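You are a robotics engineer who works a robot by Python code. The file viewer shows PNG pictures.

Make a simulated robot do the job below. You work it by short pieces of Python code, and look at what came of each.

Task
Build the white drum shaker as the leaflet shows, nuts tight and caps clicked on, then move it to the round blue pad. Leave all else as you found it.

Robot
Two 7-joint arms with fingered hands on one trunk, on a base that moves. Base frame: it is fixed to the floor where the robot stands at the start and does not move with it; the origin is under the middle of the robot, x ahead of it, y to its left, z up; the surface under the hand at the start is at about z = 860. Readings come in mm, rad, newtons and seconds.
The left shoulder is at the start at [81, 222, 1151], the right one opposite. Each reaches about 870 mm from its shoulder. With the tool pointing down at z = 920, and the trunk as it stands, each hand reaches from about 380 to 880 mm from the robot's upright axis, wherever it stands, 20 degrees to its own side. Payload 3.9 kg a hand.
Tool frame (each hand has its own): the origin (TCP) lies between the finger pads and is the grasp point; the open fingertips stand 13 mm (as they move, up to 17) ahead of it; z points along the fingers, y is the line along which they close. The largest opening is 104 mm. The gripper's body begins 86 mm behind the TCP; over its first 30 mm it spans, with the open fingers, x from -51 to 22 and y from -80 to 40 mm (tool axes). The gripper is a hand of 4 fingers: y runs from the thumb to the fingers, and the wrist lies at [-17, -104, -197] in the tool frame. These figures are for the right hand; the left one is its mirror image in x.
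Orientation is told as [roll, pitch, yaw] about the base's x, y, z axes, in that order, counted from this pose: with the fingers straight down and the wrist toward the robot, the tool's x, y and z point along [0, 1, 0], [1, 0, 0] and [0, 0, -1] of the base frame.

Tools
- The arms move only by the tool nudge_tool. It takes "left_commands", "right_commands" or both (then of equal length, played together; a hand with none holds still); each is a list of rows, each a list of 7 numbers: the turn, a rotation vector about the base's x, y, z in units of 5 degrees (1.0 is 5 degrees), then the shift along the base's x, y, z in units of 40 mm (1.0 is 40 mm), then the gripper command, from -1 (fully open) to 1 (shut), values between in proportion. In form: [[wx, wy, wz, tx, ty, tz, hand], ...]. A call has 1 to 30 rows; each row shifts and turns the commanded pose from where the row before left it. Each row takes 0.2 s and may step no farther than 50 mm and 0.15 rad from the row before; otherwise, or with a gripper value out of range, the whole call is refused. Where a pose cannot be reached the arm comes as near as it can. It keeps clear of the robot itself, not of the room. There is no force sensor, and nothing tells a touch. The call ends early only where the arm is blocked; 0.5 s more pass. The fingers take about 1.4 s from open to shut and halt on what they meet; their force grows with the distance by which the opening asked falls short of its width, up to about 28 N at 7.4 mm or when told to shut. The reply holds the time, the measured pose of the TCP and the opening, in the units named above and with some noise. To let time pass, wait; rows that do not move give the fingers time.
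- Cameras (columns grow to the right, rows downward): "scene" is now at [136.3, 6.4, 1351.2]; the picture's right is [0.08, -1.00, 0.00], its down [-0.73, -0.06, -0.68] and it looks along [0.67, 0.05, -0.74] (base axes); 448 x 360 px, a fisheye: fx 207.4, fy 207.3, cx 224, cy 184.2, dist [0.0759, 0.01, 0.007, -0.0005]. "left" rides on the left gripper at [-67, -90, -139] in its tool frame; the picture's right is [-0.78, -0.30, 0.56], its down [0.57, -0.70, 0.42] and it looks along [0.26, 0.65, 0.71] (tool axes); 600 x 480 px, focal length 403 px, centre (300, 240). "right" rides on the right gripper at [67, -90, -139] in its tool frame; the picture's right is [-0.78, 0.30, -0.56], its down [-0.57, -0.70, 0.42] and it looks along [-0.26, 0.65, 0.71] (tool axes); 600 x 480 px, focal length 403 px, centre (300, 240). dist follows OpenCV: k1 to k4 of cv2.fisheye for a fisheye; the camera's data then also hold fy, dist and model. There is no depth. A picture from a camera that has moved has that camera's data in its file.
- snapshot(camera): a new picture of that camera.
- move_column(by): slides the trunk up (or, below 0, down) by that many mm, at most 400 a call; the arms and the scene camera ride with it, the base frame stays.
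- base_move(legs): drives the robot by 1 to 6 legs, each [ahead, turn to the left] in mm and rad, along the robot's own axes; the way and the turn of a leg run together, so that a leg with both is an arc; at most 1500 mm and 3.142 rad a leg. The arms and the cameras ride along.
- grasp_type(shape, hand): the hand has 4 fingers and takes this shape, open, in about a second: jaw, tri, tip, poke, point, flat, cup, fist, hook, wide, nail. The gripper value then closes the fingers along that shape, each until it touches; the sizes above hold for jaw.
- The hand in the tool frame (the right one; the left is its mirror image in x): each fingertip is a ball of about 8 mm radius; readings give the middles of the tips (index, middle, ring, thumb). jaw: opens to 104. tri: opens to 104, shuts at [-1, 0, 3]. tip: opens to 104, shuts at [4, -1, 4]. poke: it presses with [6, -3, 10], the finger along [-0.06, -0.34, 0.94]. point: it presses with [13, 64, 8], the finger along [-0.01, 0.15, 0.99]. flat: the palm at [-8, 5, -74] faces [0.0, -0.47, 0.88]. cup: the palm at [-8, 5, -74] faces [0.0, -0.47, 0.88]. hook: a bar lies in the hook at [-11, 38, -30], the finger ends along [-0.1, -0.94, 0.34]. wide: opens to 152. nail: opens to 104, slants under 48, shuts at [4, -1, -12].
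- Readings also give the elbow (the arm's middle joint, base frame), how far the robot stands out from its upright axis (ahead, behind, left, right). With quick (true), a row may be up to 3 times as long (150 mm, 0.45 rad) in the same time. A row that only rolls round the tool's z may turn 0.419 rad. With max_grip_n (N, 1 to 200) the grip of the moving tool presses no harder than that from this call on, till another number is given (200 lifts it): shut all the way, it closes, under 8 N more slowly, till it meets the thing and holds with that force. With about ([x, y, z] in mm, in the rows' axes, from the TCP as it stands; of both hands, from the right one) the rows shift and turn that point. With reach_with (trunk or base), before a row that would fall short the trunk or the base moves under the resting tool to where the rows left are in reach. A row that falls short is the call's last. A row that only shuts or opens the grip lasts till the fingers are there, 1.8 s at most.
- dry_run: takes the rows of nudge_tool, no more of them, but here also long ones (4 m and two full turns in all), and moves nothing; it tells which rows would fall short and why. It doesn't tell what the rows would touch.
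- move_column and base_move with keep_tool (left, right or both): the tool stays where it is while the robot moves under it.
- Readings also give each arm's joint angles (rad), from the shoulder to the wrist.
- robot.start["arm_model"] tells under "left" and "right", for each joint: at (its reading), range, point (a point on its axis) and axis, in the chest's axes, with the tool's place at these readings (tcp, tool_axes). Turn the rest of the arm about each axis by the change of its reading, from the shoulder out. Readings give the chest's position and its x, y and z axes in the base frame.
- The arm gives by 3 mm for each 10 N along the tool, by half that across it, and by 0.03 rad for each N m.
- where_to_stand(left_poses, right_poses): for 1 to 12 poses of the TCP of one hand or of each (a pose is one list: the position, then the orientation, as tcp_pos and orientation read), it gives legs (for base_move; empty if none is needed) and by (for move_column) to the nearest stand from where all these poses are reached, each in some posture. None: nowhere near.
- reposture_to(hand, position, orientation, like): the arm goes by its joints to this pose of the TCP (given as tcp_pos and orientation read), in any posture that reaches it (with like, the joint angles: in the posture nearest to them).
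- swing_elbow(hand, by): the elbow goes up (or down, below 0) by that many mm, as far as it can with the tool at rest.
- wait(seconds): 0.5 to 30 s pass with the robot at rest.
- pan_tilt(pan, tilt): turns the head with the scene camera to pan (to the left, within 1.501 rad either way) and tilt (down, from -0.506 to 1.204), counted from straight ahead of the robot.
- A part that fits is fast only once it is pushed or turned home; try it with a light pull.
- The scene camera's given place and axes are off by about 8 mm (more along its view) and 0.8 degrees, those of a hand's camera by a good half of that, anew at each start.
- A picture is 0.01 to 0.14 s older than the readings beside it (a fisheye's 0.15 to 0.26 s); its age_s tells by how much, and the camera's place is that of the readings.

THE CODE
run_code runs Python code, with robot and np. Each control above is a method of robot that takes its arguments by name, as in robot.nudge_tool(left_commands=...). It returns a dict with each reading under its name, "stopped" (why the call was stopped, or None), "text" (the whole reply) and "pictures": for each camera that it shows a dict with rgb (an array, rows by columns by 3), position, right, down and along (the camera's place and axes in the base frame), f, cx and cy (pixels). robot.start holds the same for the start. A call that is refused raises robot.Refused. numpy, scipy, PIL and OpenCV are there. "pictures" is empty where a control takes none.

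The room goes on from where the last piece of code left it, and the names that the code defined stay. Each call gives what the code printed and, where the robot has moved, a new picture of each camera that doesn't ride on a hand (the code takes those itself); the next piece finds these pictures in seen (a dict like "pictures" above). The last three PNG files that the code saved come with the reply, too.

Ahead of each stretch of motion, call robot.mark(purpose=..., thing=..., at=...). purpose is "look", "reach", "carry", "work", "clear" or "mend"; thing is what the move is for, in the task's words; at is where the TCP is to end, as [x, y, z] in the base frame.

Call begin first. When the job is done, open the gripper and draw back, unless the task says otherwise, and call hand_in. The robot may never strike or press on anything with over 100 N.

Request:
begin()

```text
The code runs in /workdir/runs/start0.
time_s: 0.0
left_tcp_pos: [539.9, 315.0, 1121.2]
left_orientation: [0.0, 0.0, 0.001]
left_opening: 103.5
left_shape: jaw
left_fingertips: [[-12.0, 58.3, 2.7], [10.1, 60.0, 3.7], [34.9, 60.6, -0.1], [0.1, -60.1, 1.5]]
left_joint angles: [0.585, 1.306, -0.037, 2.145, 1.232, -1.649, 0.719]
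left_elbow: [190.4, 489.5, 1114.9]
right_tcp_pos: [520.7, -169.9, 1075.4]
right_orientation: [-0.002, 0.001, 0.0]
right_opening: 103.8
right_shape: jaw
right_fingertips: [[12.8, 59.8, 2.4], [-10.5, 59.9, 4.2], [-34.4, 58.5, 0.2], [-1.5, -59.5, 1.5]]
right_joint angles: [0.934, 1.19, -0.393, 2.002, -1.995, 1.651, -2.339]
right_elbow: [254.7, -454.1, 1133.8]
trunk travel left (down, up): [-600.0, 340.0]
robot x, y, heading: [-0.1, 0.5, 0.0]
stands out: [616.0, 235.0, 566.0, 534.0]
chest position: [0.5, -0.3, 1148.0]
chest axes: [[1.0, 0.0, -0.0002], [0.0, 1.0, 0.0], [0.0002, 0.0, 1.0]]
head pan, tilt: [0.077, 0.829]
at 0 s; pictures: scene
```

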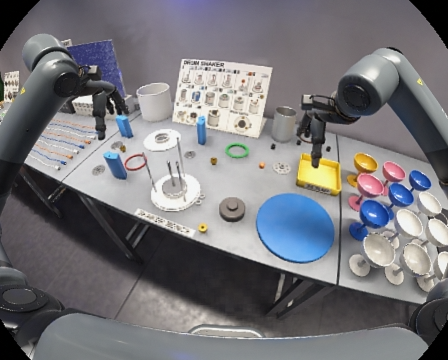

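```python
import numpy as np, cv2, json
from PIL import Image
print(robot.start.keys())
print(robot.start['text'] if 'text' in robot.start else '')
for c in ['scene','left','right']:
    r=robot.snapshot(camera=c)
    p=r['pictures'][c]
    print(c,{k:v for k,v in p.items() if k!='rgb'})
    im=Image.fromarray(p['rgb'])
    s=3 if c=='scene' else 2
    im.resize((im.width*s,im.height*s),Image.LANCZOS).save(f'{c}0.png')
print(robot.start['arm_model'])
```

```text
dict_keys(['stopped', 'text', 'time_s', 'left_tcp_pos', 'left_orientation', 'left_opening', 'left_shape', 'left_fingertips', 'left_joint angles', 'left_elbow', 'right_tcp_pos', 'right_orientation', 'right_opening', 'right_shape', 'right_fingertips', 'right_joint angles', 'right_elbow', 'trunk travel left (down, up)', 'robot x, y, heading', 'stands out', 'chest position', 'chest axes', 'head pan, tilt', 'pictures', 'arm_model'])
time_s: 0.0
left_tcp_pos: [539.9, 315.0, 1121.2]
left_orientation: [0.0, 0.0, 0.001]
left_opening: 103.5
left_shape: jaw
left_fingertips: [[-12.0, 58.3, 2.7], [10.1, 60.0, 3.7], [34.9, 60.6, -0.1], [0.1, -60.1, 1.5]]
left_joint angles: [0.585, 1.306, -0.037, 2.145, 1.232, -1.649, 0.719]
left_elbow: [190.4, 489.5, 1114.9]
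right_tcp_pos: [520.7, -169.9, 1075.4]
right_orientation: [-0.002, 0.001, 0.0]
right_opening: 103.8
right_shape: jaw
right_fingertips: [[12.8, 59.8, 2.4], [-10.5, 59.9, 4.2], [-34.4, 58.5, 0.2], [-1.5, -59.5, 1.5]]
right_joint angles: [0.934, 1.19, -0.393, 2.002, -1.995, 1.651, -2.339]
right_elbow: [254.7, -454.1, 1133.8]
trunk travel left (down, up): [-600.0, 340.0]
robot x, y, heading: [-0.1, 0.5, 0.0]
stands out: [616.0, 235.0, 566.0, 534.0]
chest position: [0.5, -0.3, 1148.0]
chest axes: [[1.0, 0.0, -0.0002], [0.0, 1.0, 0.0], [0.0002, 0.0, 1.0]]
head pan, tilt: [0.077, 0.829]
scene {'position': array([ 136.3,    6.4, 1351.2]), 'right': array([ 0.0762, -0.9971,  0.    ]), 'down': array([-0.7347, -0.0562, -0.6761]), 'along': array([ 0.6741,  0.0515, -0.7368]), 'f': 207.4, 'cx': 224.0, 'cy': 184.2, 'fy': 207.3, 'dist': array([ 0.0759,  0.01  ,  0.007 , -0.0005]), 'model': 'fisheye', 'age_s': 0.194}
left {'position': array([ 449.6,  247. , 1260.5]), 'right': array([-0.2948, -0.777 , -0.5563]), 'down': array([-0.7019,  0.5711, -0.4257]), 'along': array([ 0.6484,  0.265 , -0.7137]), 'f': 403.4, 'cx': 300.0, 'cy': 240.0, 'age_s': 0.108}
right {'position': array([ 431.2, -102. , 1214.4]), 'right': array([ 0.297 , -0.7756,  0.557 ]), 'down': array([-0.7016, -0.5729, -0.4236]), 'along': array([ 0.6477, -0.2649, -0.7143]), 'f': 403.4, 'cx': 300.0, 'cy': 240.0, 'age_s': 0.108}
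{'left': {'at': [0.58434, 1.30463, -0.03578, 2.14466, 1.23185, -1.64846, 0.71873], 'range': [[-1.15192, 2.96706], [-0.40143, 2.56563], [-2.56563, 2.56563], [0.03491, 2.51327], [-2.86234, 2.86234], [-2.00713, 2.00713], [-3.00197, 3.00197]], 'point': [[69.8, 153.5, 0.1], [81.1, 222.0, 3.3], [106.8, 303.4, -12.1], [192.0, 488.2, -33.3], [273.5, 437.4, 26.4], [434.1, 331.9, 169.9], [467.2, 331.9, 126.0]], 'axis': [[0.0001, -0.9553, -0.2956], [0.834, -0.163, 0.5272], [-0.2959, -0.9385, 0.1779], [0.4356, -0.2983, -0.8493], [-0.5533, 0.6555, -0.514], [-0.5248, -0.7535, -0.396], [-0.602, -0.0004, 0.7985]], 'slides': [False, False, False, False, False, False, False], 'tcp': [538.6, 315.1, -26.6], 'tool_axes': [[-0.0012, 1.0, -0.0004], [1.0, 0.0012, 0.0002], [0.0002, -0.0004, -1.0]]}, 'right': {'at': [0.93375, 1.18997, -0.392, 2.00189, -1.99491, 1.65056, -2.33857], 'range': [[-1.15192, 2.96706], [-0.40143, 2.56563], [-2.56563, 2.56563], [0.03491, 2.51327], [-2.86234, 2.86234], [-2.00713, 2.00713], [-3.00197, 3.00197]], 'point': [[69.8, -153.6, 0.1], [86.3, -220.6, 8.0], [130.2, -294.6, -3.1], [256.1, -455.5, -15.0], [334.7, -395.4, 39.8], [416.2, -186.4, 124.5], [449.3, -186.4, 80.6]], 'axis': [[-0.0001, -0.9553, 0.2955], [-0.5947, -0.2375, -0.768], [0.506, -0.853, -0.128], [-0.3501, -0.3387, 0.8734], [0.5047, 0.7172, 0.4805], [-0.5751, 0.6944, -0.4325], [0.6015, 0.0006, -0.7988]], 'slides': [False, False, False, False, False, False, False], 'tcp': [520.6, -169.5, -72.0], 'tool_axes': [[-0.0005, 1.0, 0.0004], [1.0, 0.0005, -0.0003], [-0.0003, 0.0004, -1.0]]}}
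at 0 s; pictures: scene0.png, left0.png, right0.png
```

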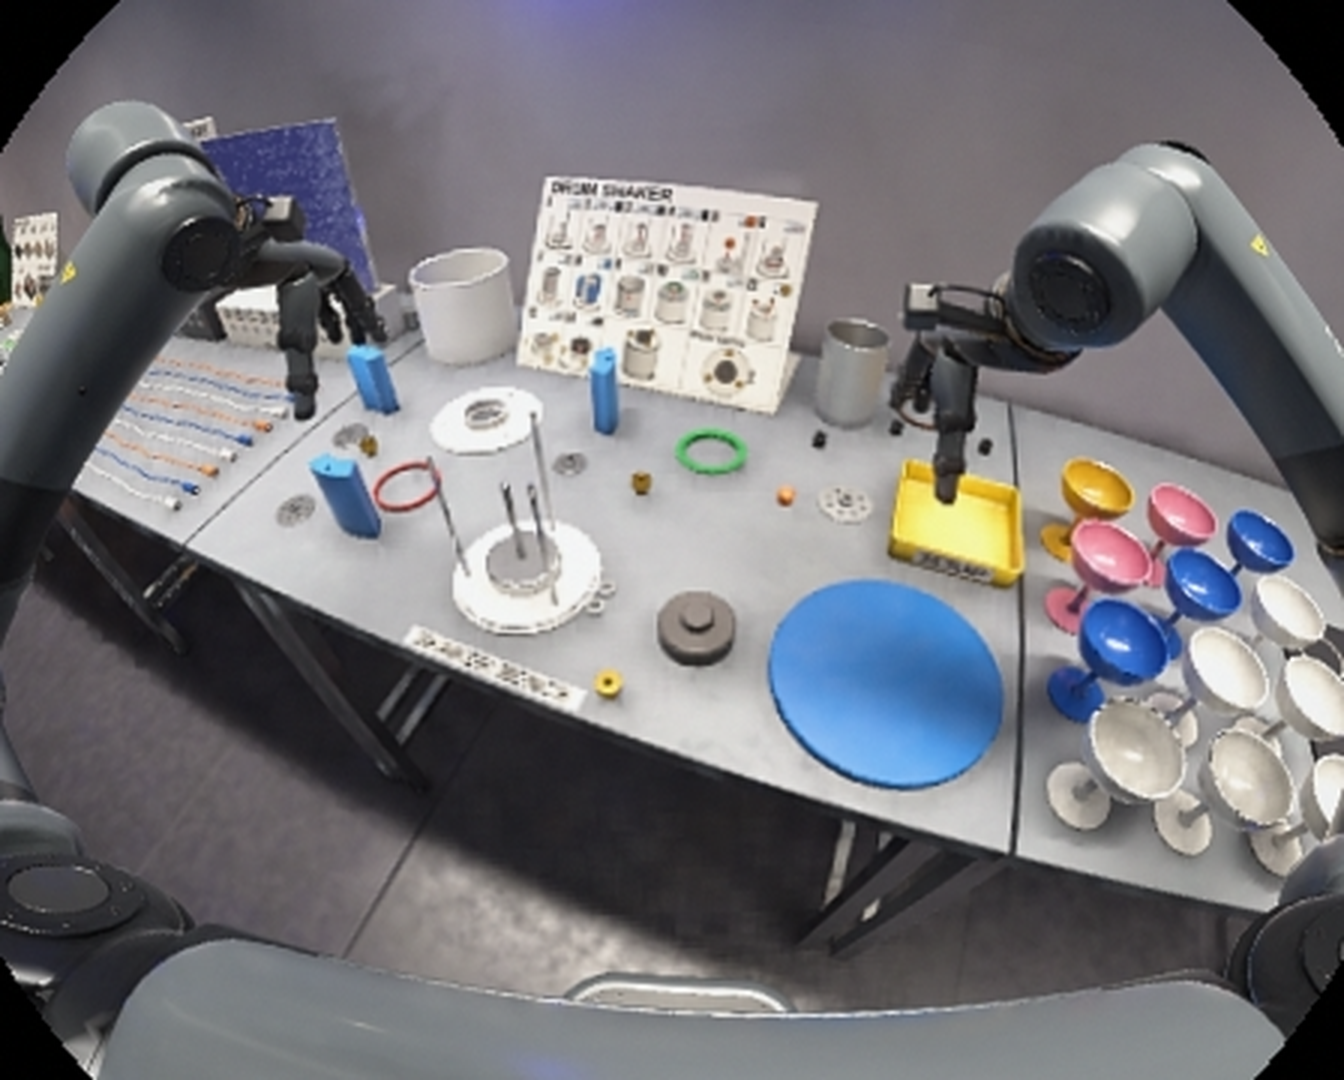

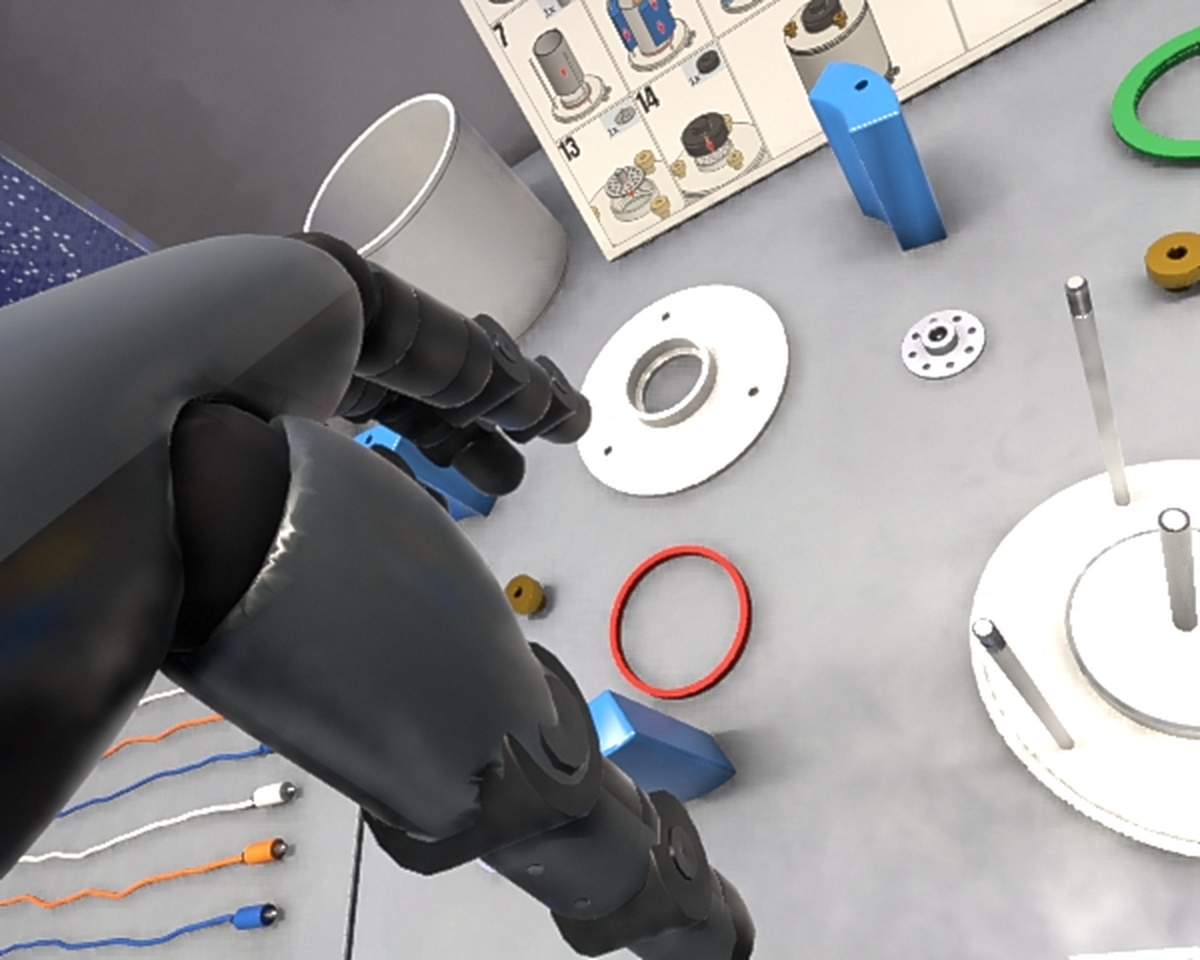

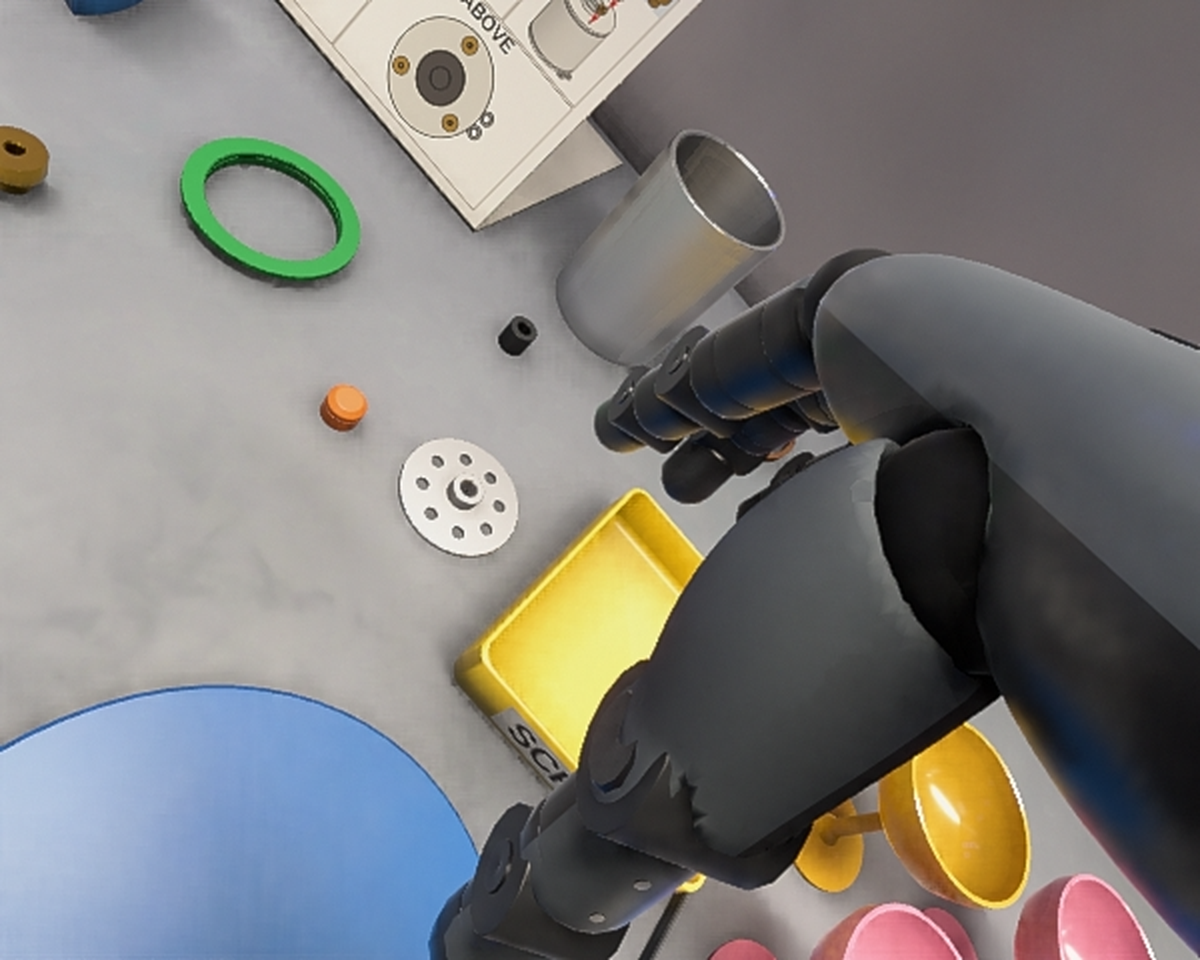

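```python
from scipy.spatial.transform import Rotation as Rot
R0=np.array([[0,1,0],[1,0,0],[0,0,-1]],float).T
def o2R(o): return Rot.from_euler('xyz',o).as_matrix()@R0
def R2o(R): return Rot.from_matrix(R@R0.T).as_euler('xyz')
def ray(p,u,v):
    if p.get('model')=='fisheye':
        x=(u-p['cx'])/p['f']; y=(v-p['cy'])/p['fy']; rd=np.hypot(x,y); th=rd; k=p['dist']
        for _ in range(30):
            f=th*(1+k[0]*th**2+k[1]*th**4+k[2]*th**6+k[3]*th**8)-rd
            df=1+3*k[0]*th**2+5*k[1]*th**4+7*k[2]*th**6+9*k[3]*th**8
            th-=f/df
        s=np.sin(th)/max(rd,1e-9); d=np.array([x*s,y*s,np.cos(th)])
    else:
        d=np.array([(u-p['cx'])/p['f'],(v-p['cy'])/p['f'],1.0])
    w=d[0]*np.array(p['right'])+d[1]*np.array(p['down'])+d[2]*np.array(p['along'])
    return w/np.linalg.norm(w)
def onz(p,u,v,z=860):
    d=ray(p,u,v); o=np.array(p['position']); return o+d*(z-o[2])/d[2]
def proj(p,X):
    X=np.atleast_2d(np.array(X,float))-np.array(p['position'])
    c=np.stack([X@p['right'],X@p['down'],X@p['along']],1)
    if p.get('model')=='fisheye':
        r=np.hypot(c[:,0],c[:,1]); th=np.arctan2(r,c[:,2]); k=p['dist']
        td=th*(1+k[0]*th**2+k[1]*th**4+k[2]*th**6+k[3]*th**8)
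        return np.stack([p['cx']+p['f']*td*c[:,0]/r,p['cy']+p['fy']*td*c[:,1]/r],1)
    return np.stack([p['cx']+p['f']*c[:,0]/c[:,2],p['cy']+p['f']*c[:,1]/c[:,2]],1)
def tri(obs):
    A=np.zeros((3,3));b=np.zeros(3)
    for p,u,v in obs:
        d=ray(p,u,v);M=np.eye(3)-np.outer(d,d);A+=M;b+=M@np.array(p['position'])
    X=np.linalg.solve(A,b)
    return X,[np.round(proj(p,X)[0]-[u,v],1) for p,u,v in obs]
def snap(c):
    return robot.snapshot(camera=c)['pictures'][c]
def snapavg(c,n=4):
    ps=[snap(c) for _ in range(n)]
    p=dict(ps[-1]); p['rgb']=np.mean([q['rgb'].astype(float) for q in ps],0).round().astype(np.uint8); return p
def save(p,name,s=2,box=None):
    a=p['rgb'] if isinstance(p,dict) else p
    im=Image.fromarray(a)
    if box: im=im.crop(box)
    im.resize((int(im.width*s),int(im.height*s)),Image.LANCZOS).save(name)
np.set_printoptions(precision=1,suppress=True)
S0=snapavg('scene',6);L0=snapavg('left');Rr0=snapavg('right')
pts={'leafBL':(517,365),'leafBR':(778,412),'base':(527,580),'cap':(697,632),'pad':(885,680),'nut1':(608,686),'nut2':(641,486),'nut3':(368,447),'green':(711,452),'red':(408,487),'lid':(487,420),'drum':(470,340),'steelcup':(848,405),'plug':(786,497),'disc':(845,503),'disc2':(570,463),'disc3':(295,510),'disc4':(350,435),'blue1':(360,528),'blue2':(382,405),'blue3':(605,428),'edgeL':(185,548),'edgeR':(1014,853),'backR':(1010,403),'tray':(955,535),'blk1':(820,443),'blk2':(896,430),'blk3':(985,449)}
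for k,(u,v) in pts.items(): print(k,onz(S0,u/3,v/3))
print(tri([(S0,517/3,365/3),(L0,609/2,260/2)]),tri([(S0,778/3,412/3),(Rr0,475/2,230/2)]))
print(tri([(S0,570/3,463/3),(L0,943/2,343/2)]),tri([(S0,845/3,503/3),(Rr0,459/2,497/2)]))
print(tri([(L0,1177/2,253/2),(Rr0,14/2,149/2)]))
save(S0,'s.png',6,(150,40,300,150))
```

```text
leafBL [965.2 313.3 860. ]
leafBR [861.1 -85.8 860. ]
base [535.4 188.8 860. ]
cap [484.    8.8 860. ]
pad [ 439.7 -170.   860. ]
nut1 [417.6  86.1 860. ]
nut2 [690.5  85.8 860. ]
nut3 [751.2 474.6 860. ]
green [762.4   4.6 860. ]
red [671.9 379.5 860. ]
lid [815.9 316.5 860. ]
drum [1049.6  421.2  860. ]
steelcup [ 891.5 -189.   860. ]
plug [684.9 -86.7 860. ]
disc [ 680.8 -157.4  860. ]
disc2 [727.9 179.7 860. ]
disc3 [622.5 524.7 860. ]
disc4 [778.5 517.7 860. ]
blue1 [597.1 414.6 860. ]
blue2 [853.2 498.9 860. ]
blue3 [804.  147.1 860. ]
edgeL [546.2 662.8 860. ]
edgeR [ 273.5 -264.4  860. ]
backR [ 940.8 -459.4  860. ]
tray [ 638.5 -285.5  860. ]
blk1 [ 795.4 -138.2  860. ]
blk2 [ 838.5 -250.2  860. ]
blk3 [ 812.6 -375.9  860. ]
(array([994. , 317.4, 854.8]), [array([ 0.9, -2.1]), array([1.9, 6.8])]) (array([864. , -85.3, 859.4]), [array([-0.1, -0.3]), array([-0.1,  1. ])])
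(array([735.5, 177.3, 860.6]), [array([ 1. , -1.4]), array([0.1, 5.8])]) (array([ 689.5, -162.5,  851.1]), [array([0.6, 0.3]), array([-1.2, -1.8])])
(array([681.1,  80.7, 892.2]), [array([2.2, 3.4]), array([ 3.1, -3. ])])
at 0 s; pictures: s.png
```

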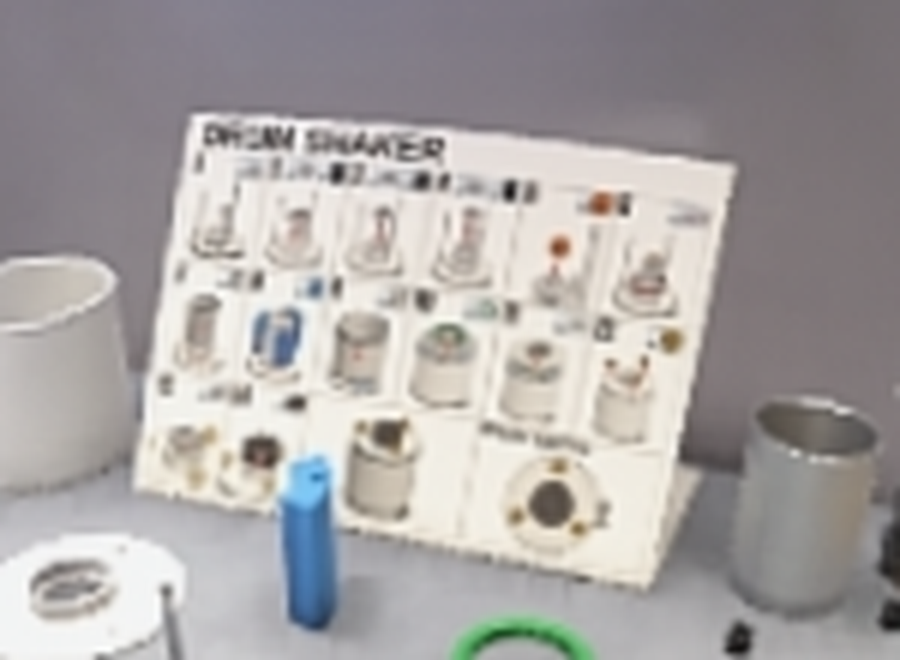

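```python
BL=np.array([972,314,860.]);BR=np.array([863,-85,860.])
w=(BL-BR)/np.linalg.norm(BL-BR)
def onplane(p,u,v,P,n):
    d=ray(p,u,v);o=np.array(p['position']);return o+d*((P-o)@n)/(d@n)
TL=onplane(S0,548/3,176/3,BL,w);TR=onplane(S0,818/3,202/3,BR,w)
print(TL,TR,np.linalg.norm(BL-BR),np.linalg.norm(TL-BL),np.linalg.norm(TR-BR))
CAM={'left':dict(pos=np.array([-67,-90,-139.]),right=np.array([-0.78,-0.30,0.56]),down=np.array([0.57,-0.70,0.42]),along=np.array([0.26,0.65,0.71])),
     'right':dict(pos=np.array([67,-90,-139.]),right=np.array([-0.78,0.30,-0.56]),down=np.array([-0.57,-0.70,0.42]),along=np.array([-0.26,0.65,0.71]))}
st=robot.start
for h,p in (('left',L0),('right',Rr0)):
    R=o2R(st[h+'_orientation']);t=np.array(st[h+'_tcp_pos'])
    print(h,R.T@(p['position']-t),[np.round(R.T@p[k],4).tolist() for k in('right','down','along')])
def camat(h,pos,R):
    c=CAM[h];return dict(position=np.array(pos)+R@c['pos'],right=R@c['right'],down=R@c['down'],along=R@c['along'],f=403.4,cx=300,cy=240)
for pos,o in [((740,300,1080),(0,-0.45,-0.3)),((740,260,1080),(0,-0.45,-0.3)),((760,260,1080),(-0.3,-0.45,-0.3)),((760,260,1080),(0.3,-0.45,-0.3)),((760,260,1080),(0.4,-0.45,-0.5))]:
    p=camat('left',pos,o2R(o));print(pos,o,p['position'],p['along'],p['right'],proj(p,[TL,TR,BR,BL]).tolist())
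```

```text
[1123.3  272.7 1111.8] [1002.1 -123.  1114.1] 413.6205991001899 296.6333816125339 292.1835623311687
left [ -67.9  -90.4 -139.3] [[-0.7767, -0.2956, 0.5563], [0.5718, -0.7013, 0.4257], [0.2644, 0.6487, 0.7137]]
right [  67.6  -89.6 -139. ] [[-0.7767, 0.2964, -0.5557], [-0.5721, -0.7012, 0.4254], [-0.2635, 0.6484, 0.7142]]
(740, 300, 1080) (0, -0.45, -0.3) [ 585.   277.8 1166. ] [ 0.9 -0.  -0.4] [-0.3 -0.7 -0.6] [[222.86588611444245, 157.87493286620736], [516.494871619904, -95.8078429081288], [721.6906456235561, 122.65102170511298], [358.97216204185014, 354.5234605604128]]
(740, 260, 1080) (0, -0.45, -0.3) [ 585.   237.8 1166. ] [ 0.9 -0.  -0.4] [-0.3 -0.7 -0.6] [[199.88740160010047, 178.781819086922], [487.98917190745, -69.85134456998054], [690.5141071088309, 151.72799411435096], [333.6412236398765, 378.00447086108124]]
(760, 260, 1080) (-0.3, -0.45, -0.3) [ 612.4  281.7 1178.3] [ 0.9 -0.2 -0.4] [-0.4 -0.8 -0.4] [[156.91414071025602, 178.24878872103713], [478.3787545432423, 23.018517515129645], [609.335074317506, 250.234585882674], [261.1114320768231, 415.5019155946463]]
(760, 260, 1080) (0.3, -0.45, -0.3) [ 604.6  198.1 1142.6] [ 0.9  0.2 -0.3] [-0.1 -0.6 -0.8] [[240.7538665409736, 173.3893843124656], [503.6452076068035, -213.88377893934666], [857.2774760472367, -3.3543842719261647], [413.5885680538964, 353.51343303640124]]
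(760, 260, 1080) (0.4, -0.45, -0.5) [ 594.4  218.5 1132.6] [ 1.   0.1 -0.2] [-0.2 -0.5 -0.9] [[226.7193879390838, 218.39349021269032], [419.97254245127374, -135.6935871388821], [751.6072444695283, -5.665466928099704], [420.634459327116, 376.98297952788806]]
at 0 s; pictures: none, as the robot has not moved
```

```python
for z in (0,200,300,400,500):
    print(z,onz(S0,680/3,975/3,z),onz(S0,575/3,995/3,z),onz(S0,785/3,1005/3,z))
for k,(u,v) in {'legL':(420,790),'legL2':(400,745),'legR':(830,955),'legR2':(800,945),'legR3':(832,900),'legLL':(180,650)}.items(): print(k,onz(S0,u/3,v/3,0))
save(S0,'s.png',3.5,(60,170,400,360))
th=-0.286
print(robot.where_to_stand(left_poses=[[1040,415,960,0,0,th],[535,189,880,0,0,th],[535,189,1100,0,0,th],[853,499,930,0,0,th]],right_poses=[[891,-189,940,0,0,th],[812,-376,870,0,0,th],[418,86,870,0,0,th],[535,189,1100,0,0,th]]))
```

```text
0 [253.9  -0.4   0. ] [194.7 199.8   0. ] [ 204.7 -207.6    0. ]
200 [236.5   0.6 200. ] [186.1 171.1 200. ] [ 194.6 -175.9  200. ]
300 [227.8   1.1 300. ] [181.7 156.8 300. ] [ 189.5 -160.1  300. ]
400 [219.1   1.6 400. ] [177.4 142.5 400. ] [ 184.4 -144.2  400. ]
500 [210.4   2.1 500. ] [173.1 128.2 500. ] [ 179.4 -128.4  500. ]
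legL [582.5 626.6   0. ]
legL2 [687.7 712.8   0. ]
legR [ 304.5 -298.5    0. ]
legR2 [ 324.2 -237.3    0. ]
legR3 [ 418.7 -306.2    0. ]
legLL [ 862.3 1548.3    0. ]
{'stopped': None, 'text': 'legs: None\nby: None', 'legs': None, 'by': None, 'pictures': {}}
at 0 s; pictures: scene, s.png
```

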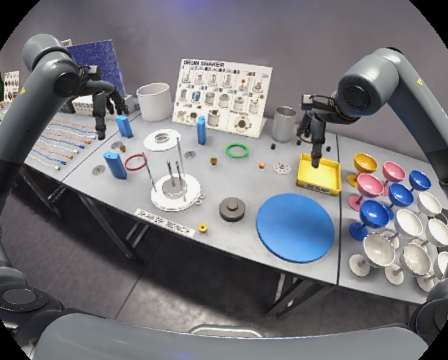

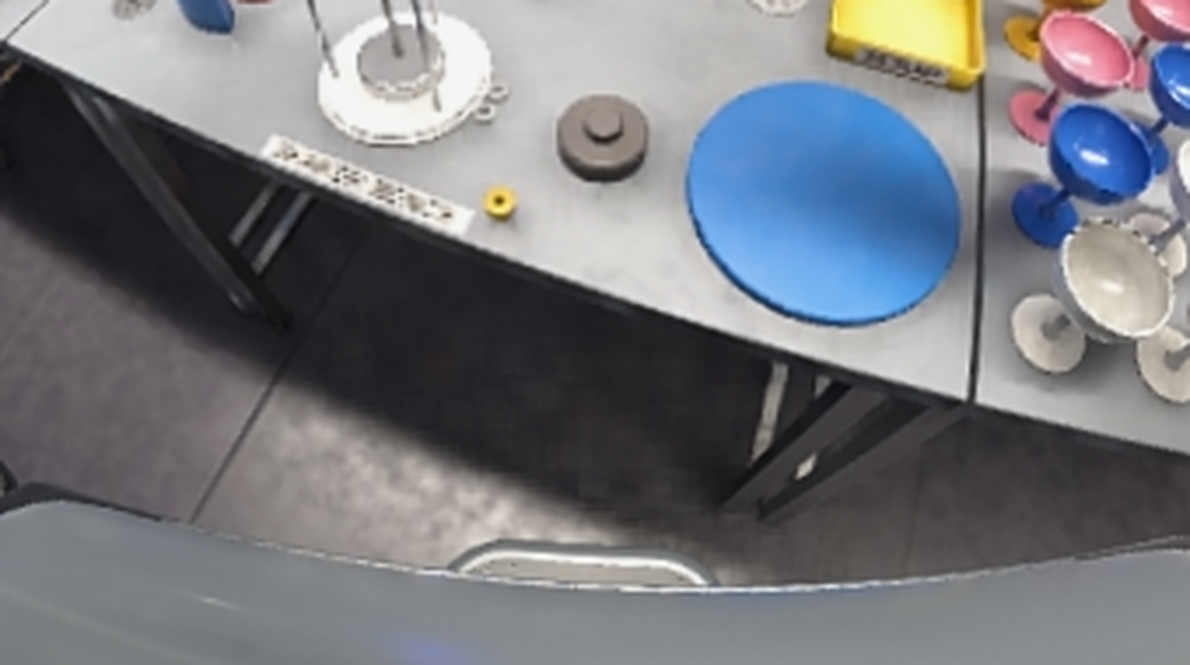

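```python
CAM['left']=dict(pos=np.array([-67.5,-90,-139.2]),right=np.array([-0.7767,-0.296,0.556]),down=np.array([0.572,-0.7013,0.4256]),along=np.array([0.264,0.6486,0.714]))
CAM['right']=dict(pos=np.array([67.5,-90,-139.2]),right=np.array([-0.7767,0.296,-0.556]),down=np.array([-0.572,-0.7013,0.4256]),along=np.array([-0.264,0.6486,0.714]))
from scipy.spatial.transform import Slerp
last=dict(robot.start)
CMD={h:[np.array(last[h+'_tcp_pos'],float),o2R(last[h+'_orientation'])] for h in('left','right')}
GR={'left':-1.0,'right':-1.0}
def meas(h,r=None):
    r=r or last
    return np.array(r[h+'_tcp_pos'],float),o2R(r[h+'_orientation'])
def rowsto(p0,Ra,wps,g0,step=40,rstep=0.13):
    # wps: list of (pos,R or None,grip or None[,step])
    rows=[];p=np.array(p0,float);R=Ra;g=g0
    for wp in wps:
        q=np.array(wp[0],float) if wp[0] is not None else p
        Q=wp[1] if len(wp)>1 and wp[1] is not None else R
        g1=wp[2] if len(wp)>2 and wp[2] is not None else g
        s=wp[3] if len(wp)>3 and wp[3] else step
        rv=Rot.from_matrix(Q@R.T).as_rotvec()
        n=int(max(1,np.ceil(np.linalg.norm(q-p)/s-1e-6),np.ceil(np.linalg.norm(rv)/rstep-1e-6)))
        for i in range(n):
            rows.append(list(rv/n/np.radians(5))+list((q-p)/n/40)+[float(np.clip(g1,-1,1))])
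        p,R,g=q,Q,g1
    return rows,p,R,g
def show(r,hs=('left','right')):
    for h in hs:
        p,R=meas(h,r)
        print(h,'pos',p,'ori',np.round(r[h+'_orientation'],3).tolist(),'open',r[h+'_opening'],'err',p-CMD[h][0],'rerr %.3f'%np.linalg.norm(Rot.from_matrix(R@CMD[h][1].T).as_rotvec()))
    if r['stopped']: print('STOPPED',r['stopped'])
def dry(h,wps,**k):
    rows,p,R,g=rowsto(*CMD[h],wps,GR[h],step=k.pop('step',150),rstep=k.pop('rstep',0.4))
    return robot.dry_run(**{h+'_commands':rows},**k)['text']
def go(h,wps,step=40,rstep=0.13,quiet=False,**k):
    global last
    rows,p,R,g=rowsto(*CMD[h],wps,GR[h],step,rstep)
    for i in range(0,len(rows),30):
        r=robot.nudge_tool(**{h+'_commands':rows[i:i+30]},**k);last=r
        if r['stopped']:
            CMD[h]=list(meas(h,r));GR[h]=g;print(r['text']);return r
    CMD[h]=[p,R];GR[h]=g
    if not quiet: show(r,(h,))
    return r
def leafpt(a,b): # a from left 0..1, b from top 0..1
    return (1-b)*((1-a)*TL+a*TR)+b*((1-a)*BL+a*BR)
for pos,o in [((790,290,1090),(-0.3,-0.45,-0.15)),((800,270,1100),(-0.3,-0.45,-0.1)),((810,250,1110),(-0.2,-0.4,-0.1)),((800,250,1120),(0,-0.3,-0.2)),((790,240,1120),(-0.2,-0.25,-0.1))]:
    p=camat('left',pos,o2R(o));print(pos,o,p['position'],np.round(proj(p,[TL,TR,leafpt(1,.7),leafpt(0,.7),BR,BL])).tolist())
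    print(dry('left',[(pos,o2R(o))]))
```

```text
(790, 290, 1090) (-0.3, -0.45, -0.15) [ 640.6  289.  1188.6] [[227.0, 158.0], [597.0, -10.0], [691.0, 179.0], [290.0, 327.0], [735.0, 266.0], [319.0, 407.0]]
every row is in reach
left fingertips at the last pose, as now bent (base frame): [[839.0, 270.0, 1116.0], [847.0, 291.0, 1109.0], [852.0, 314.0, 1106.0], [736.0, 298.0, 1062.0]]
(800, 270, 1100) (-0.3, -0.45, -0.1) [ 650.8  261.5 1198.6] [[229.0, 168.0], [619.0, -2.0], [715.0, 203.0], [288.0, 342.0], [759.0, 297.0], [316.0, 424.0]]
every row is in reach
left fingertips at the last pose, as now bent (base frame): [[850.0, 252.0, 1126.0], [857.0, 273.0, 1119.0], [861.0, 297.0, 1116.0], [746.0, 275.0, 1072.0]]
(810, 250, 1110) (-0.2, -0.4, -0.1) [ 665.6  225.8 1213. ] [[223.0, 172.0], [631.0, -44.0], [740.0, 180.0], [295.0, 344.0], [789.0, 279.0], [327.0, 422.0]]
every row is in reach
left fingertips at the last pose, as now bent (base frame): [[862.0, 232.0, 1132.0], [867.0, 254.0, 1127.0], [870.0, 278.0, 1126.0], [754.0, 255.0, 1085.0]]
(800, 250, 1120) (0, -0.3, -0.2) [ 662.   209.1 1226.4] [[212.0, 169.0], [582.0, -135.0], [722.0, 81.0], [314.0, 320.0], [781.0, 171.0], [358.0, 385.0]]
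every row is in reach
left fingertips at the last pose, as now bent (base frame): [[853.0, 227.0, 1134.0], [858.0, 249.0, 1133.0], [862.0, 273.0, 1137.0], [743.0, 261.0, 1101.0]]
(790, 240, 1120) (-0.2, -0.25, -0.1) [ 662.5  214.1 1242.9] [[196.0, 144.0], [596.0, -66.0], [673.0, 158.0], [271.0, 310.0], [703.0, 246.0], [302.0, 377.0]]
every row is in reach
left fingertips at the last pose, as now bent (base frame): [[845.0, 222.0, 1133.0], [849.0, 244.0, 1128.0], [852.0, 268.0, 1127.0], [731.0, 245.0, 1103.0]]
at 0 s; pictures: scene
```

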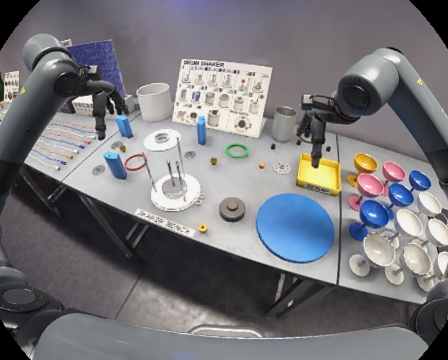

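```python
from scipy.optimize import minimize
def cost(x):
    p=camat('left',x[:3]*100,o2R(x[3:]))
    uv=proj(p,[TL,TR,leafpt(1,.72),leafpt(0,.72),leafpt(0,.38),leafpt(.35,1),leafpt(0,1)])
    c=0
    for u,v in uv[:6]:
        c+=max(0,u-592)**2+max(0,8-v)**2+max(0,v-470)**2
    c+=max(0,uv[0,1]-(uv[0,0]-150)*0.55-95)**2+max(0,300-uv[4,0])**2*0.3
    area=cv2.contourArea(uv[:4].astype(np.float32))
    return c-np.sqrt(area)*3+30*np.sum(x[3:]**2)+max(0,1080-x[2]*100)**2
res=minimize(cost,[8,2.7,11,-.3,-.45,-.1],method='Nelder-Mead',options=dict(maxiter=8000,maxfev=8000))
x=res.x;pos=x[:3]*100;o=x[3:];p=camat('left',pos,o2R(o))
print(pos,o.round(2).tolist(),p['position'],np.round(proj(p,[TL,TR,leafpt(1,.7),leafpt(0,.7),BR,BL])).tolist())
print(dry('left',[(pos,o2R(o))]))
```

```text
[ 760.9  410.9 1214.9] [-0.46, -0.0, -0.18] [ 672.3  428.4 1369.4] [[274.0, 89.0], [593.0, 8.0], [593.0, 166.0], [313.0, 242.0], [593.0, 223.0], [327.0, 297.0]]
left hand would fall short: row 2 (row 2: the arm is stretched; short by 45.0 mm and 0.087 rad; no clear posture reaches the last pose from here; it does with the base 100.0 mm ahead and 0.0 to the left and the trunk moved by 150.0; it does with the tool turned by [0.297, -0.401, 0.157] rad about the base axes; with reach_with the robot looks for a place from which the rows are in reach)
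left fingertips at the last pose, as now bent (base frame): [[816.0, 388.0, 1217.0], [820.0, 408.0, 1206.0], [825.0, 431.0, 1199.0], [701.0, 421.0, 1213.0]]
at 0 s; pictures: scene
```

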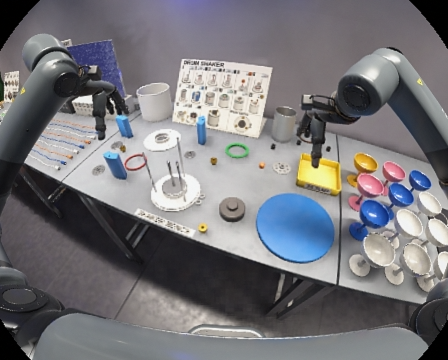

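```python
pos=(805,255,1120);o=(-0.32,-0.27,-0.13)
p=camat('left',pos,o2R(o));print(p['position'],np.round(proj(p,[TL,TR,leafpt(1,.7),leafpt(0,.7),BR,BL])).tolist())
t=dry('left',[(pos,o2R(o))]);print(t)
if t.startswith('every'):
    robot.mark(purpose='look',thing='leaflet',at=list(pos))
    r=go('left',[(pos,o2R(o))])
    L1=snapavg('left',6);save(L1,'l.png',2.5)
```

```text
[ 675.8  251.4 1243.8] [[192.0, 150.0], [590.0, -10.0], [651.0, 199.0], [258.0, 327.0], [675.0, 283.0], [285.0, 400.0]]
every row is in reach
left fingertips at the last pose, as now bent (base frame): [[859.0, 235.0, 1136.0], [864.0, 256.0, 1128.0], [869.0, 280.0, 1125.0], [747.0, 262.0, 1102.0]]
left pos [ 801.9  254.8 1120. ] ori [-0.32, -0.267, -0.131] open 104.0 err [-3.1 -0.2  0. ] rerr 0.003
at 2 s; pictures: scene, l.png
```

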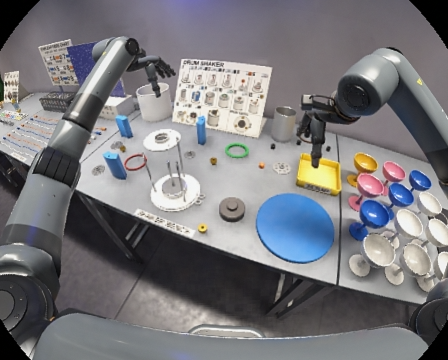

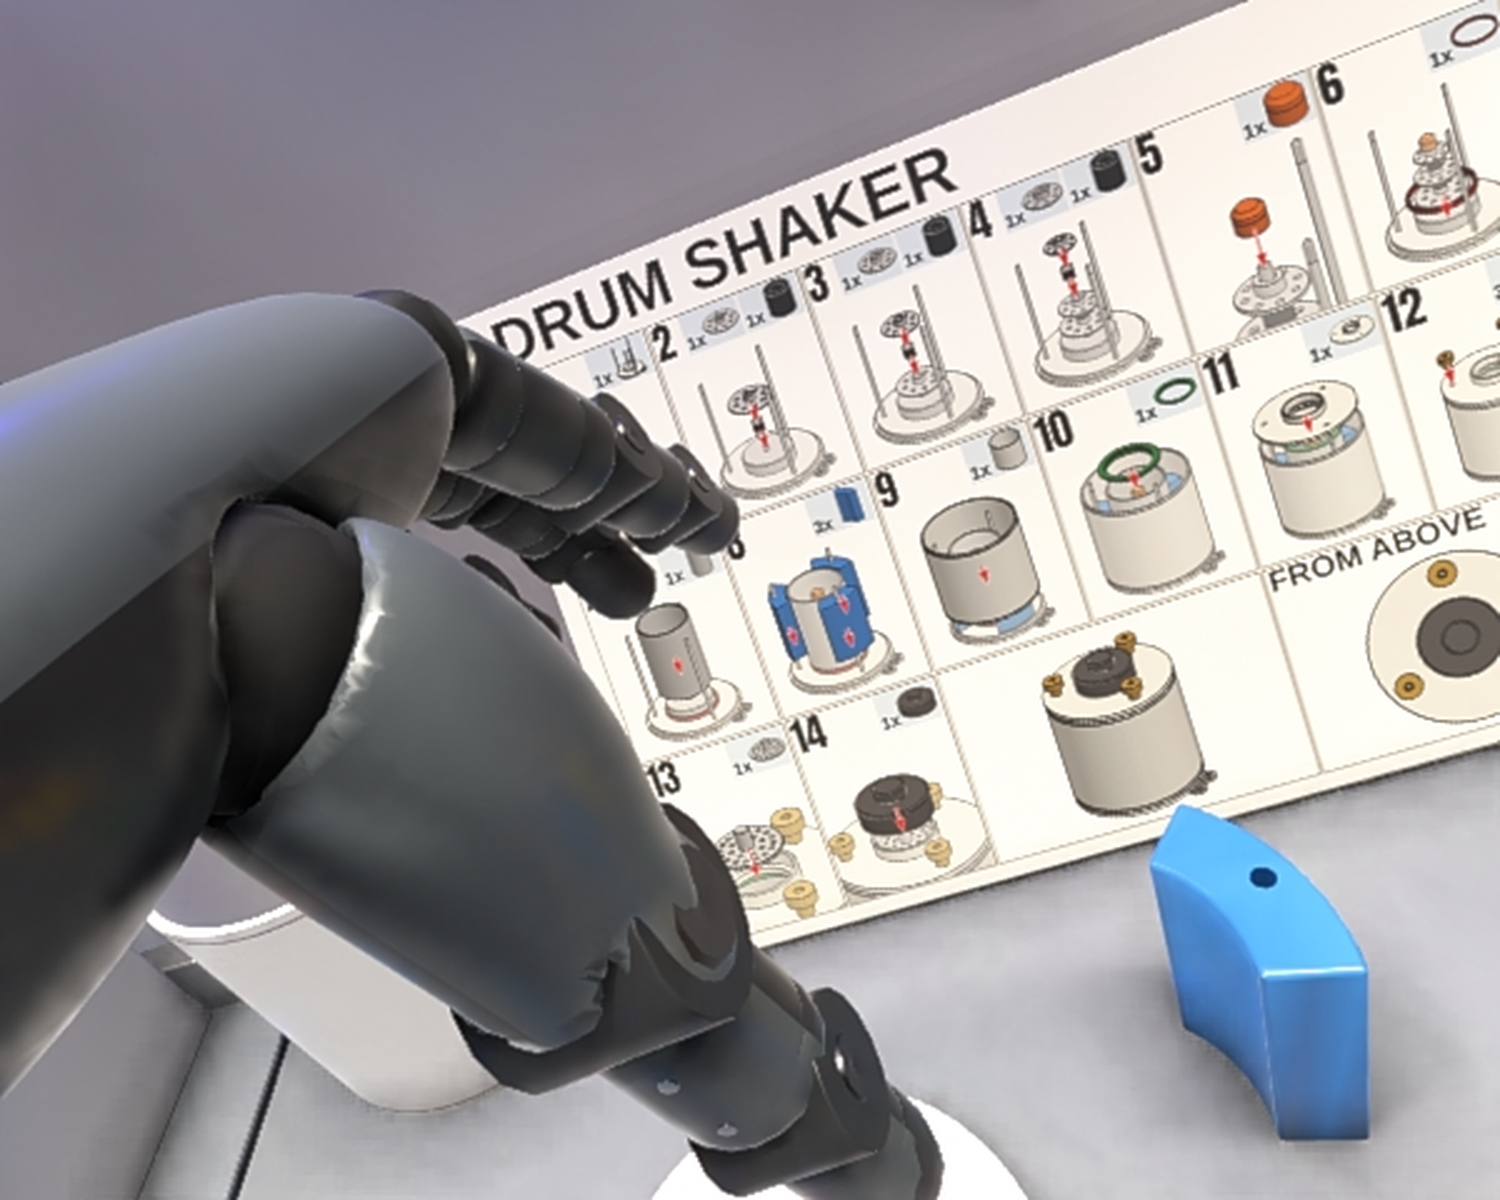

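```python
L1=snapavg('left',16)
a=L1['rgb']
def rotcrop(a,c,ang,w,h,s):
    M=cv2.getRotationMatrix2D(c,ang,s);M[0,2]+=w*s/2-c[0];M[1,2]+=h*s/2-c[1]
    return cv2.warpAffine(a,M,(int(w*s),int(h*s)),flags=cv2.INTER_LANCZOS4)
Image.fromarray(rotcrop(a,(365,135),-19,230,110,7)).save('a.png')
Image.fromarray(rotcrop(a,(530,90),-19,170,130,8)).save('b.png')
Image.fromarray(rotcrop(a,(400,260),-17,330,190,5)).save('c.png')
```

```text
at 2 s; pictures: a.png, b.png, c.png
```

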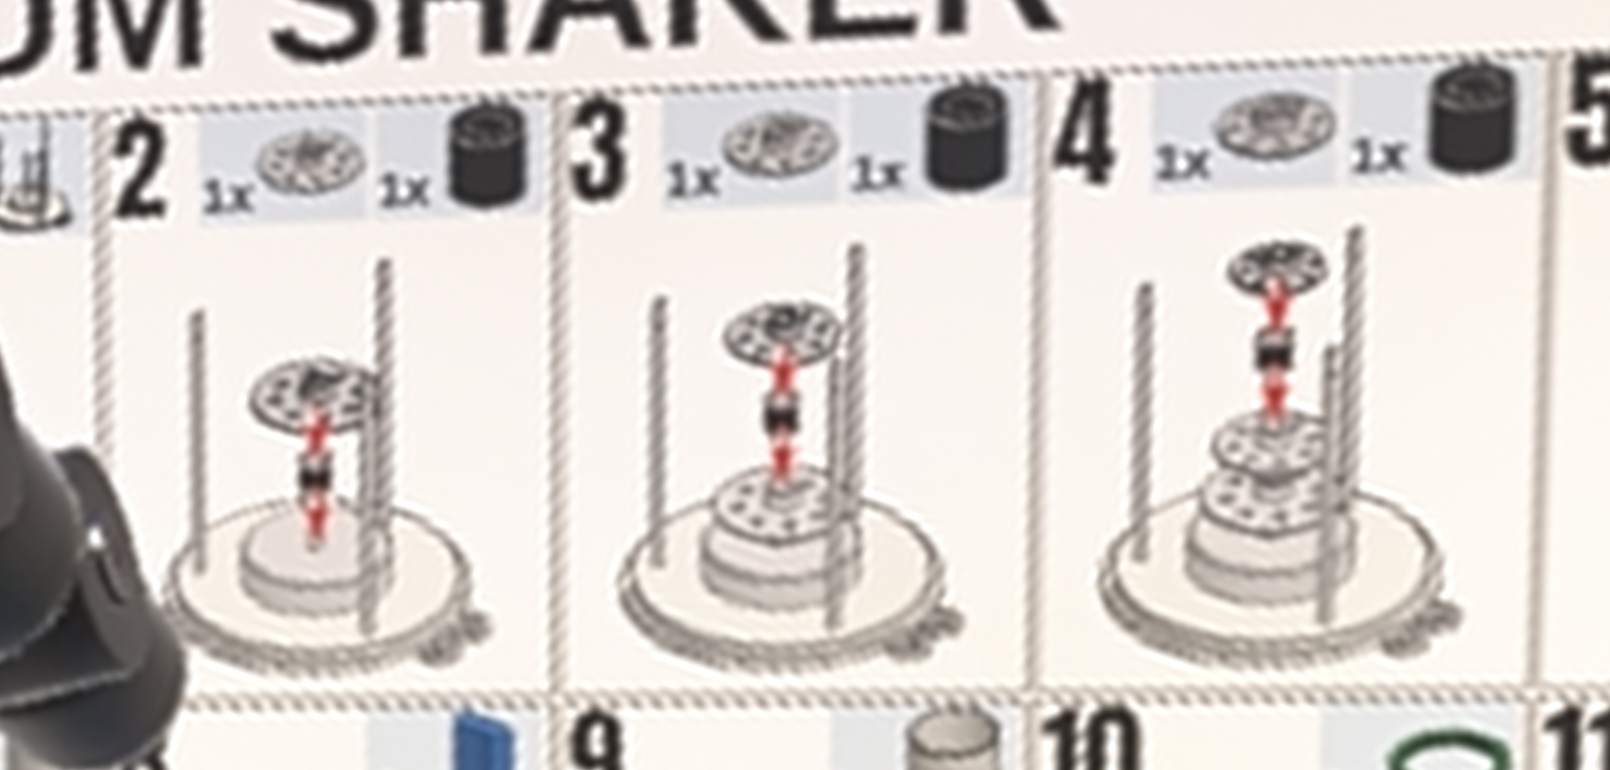

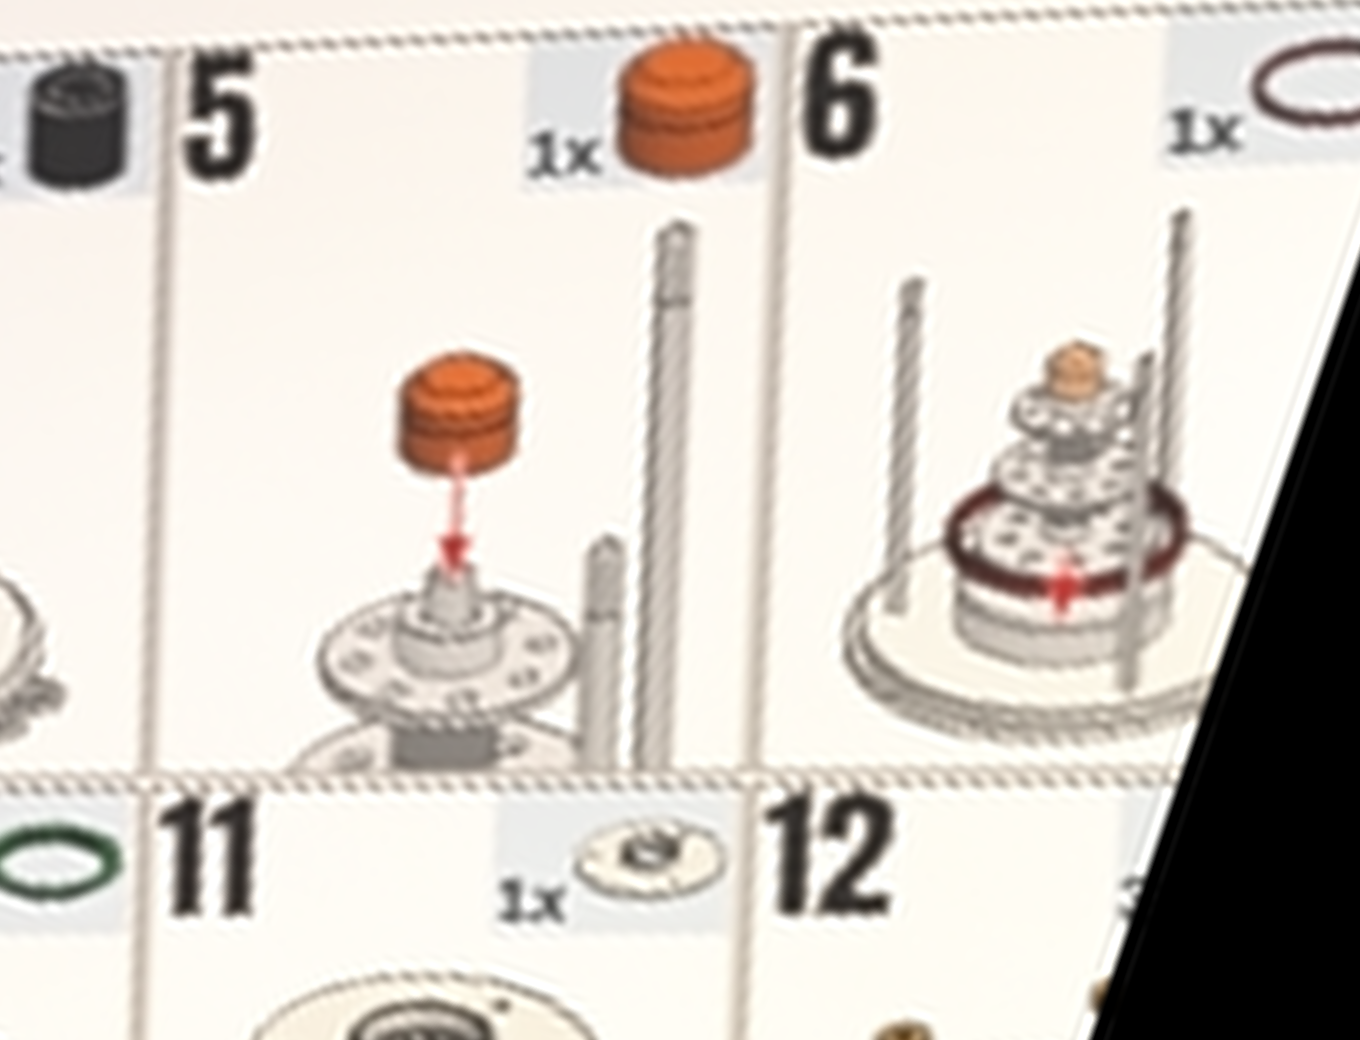

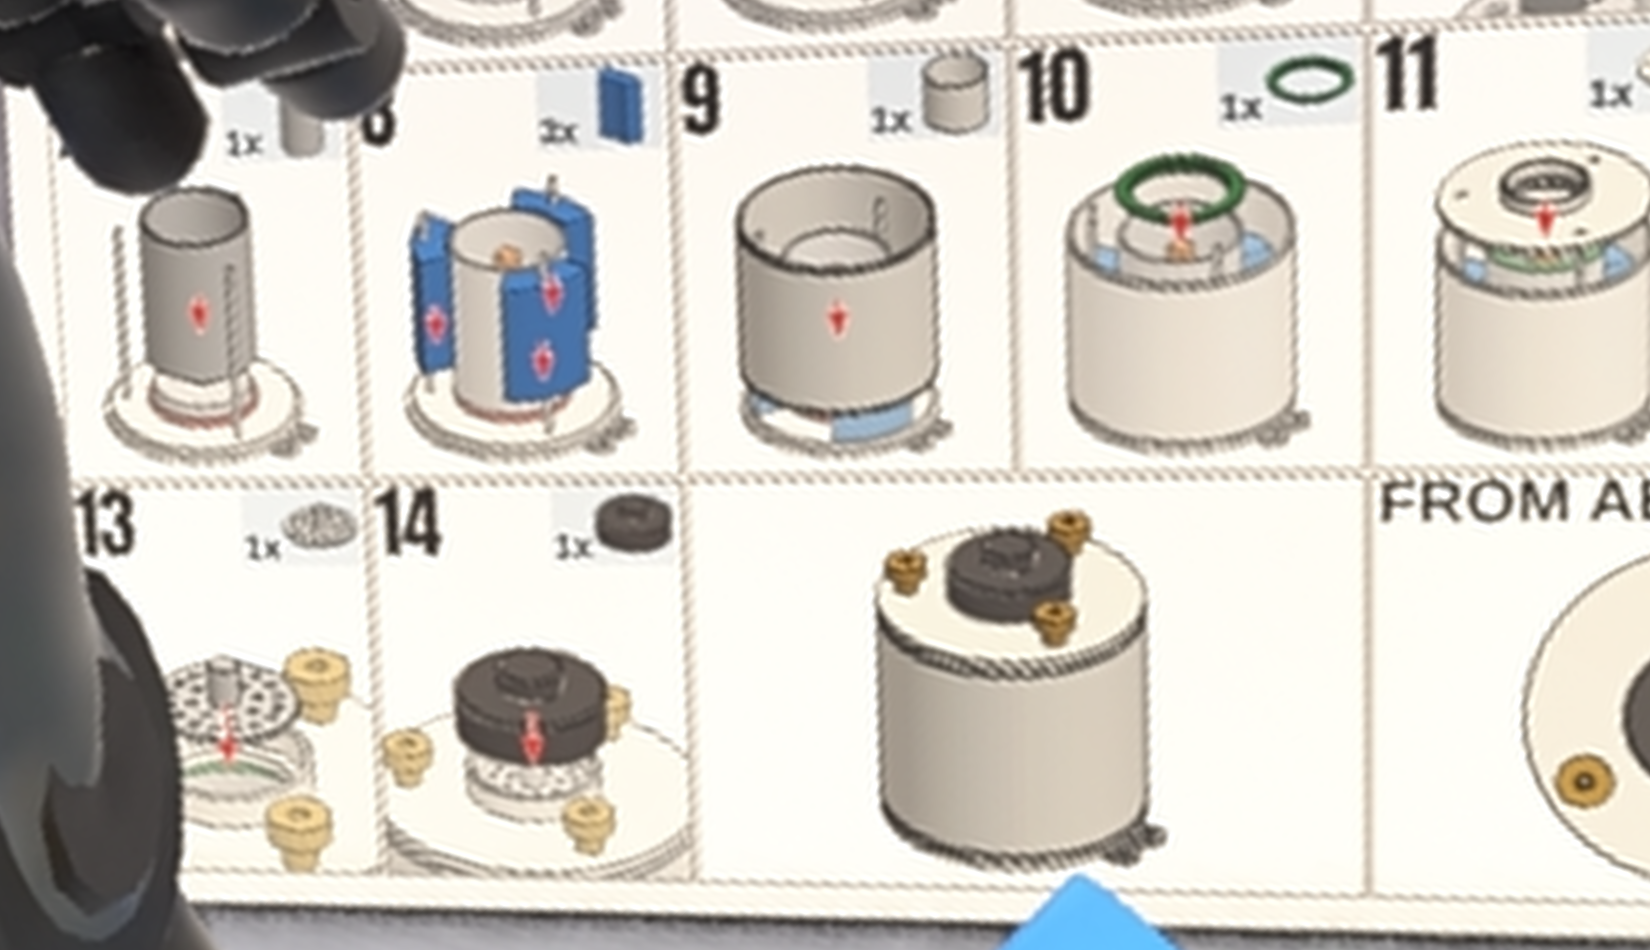

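```python
S1=snapavg('scene',16);R1=snapavg('right',8)
save(S1,'a.png',9,(80,105,240,240))
save(S1,'b.png',9,(200,95,360,215))
save(R1,'c.png',4,(80,50,440,300))
```

```text
at 2 s; pictures: a.png, b.png, c.png
```

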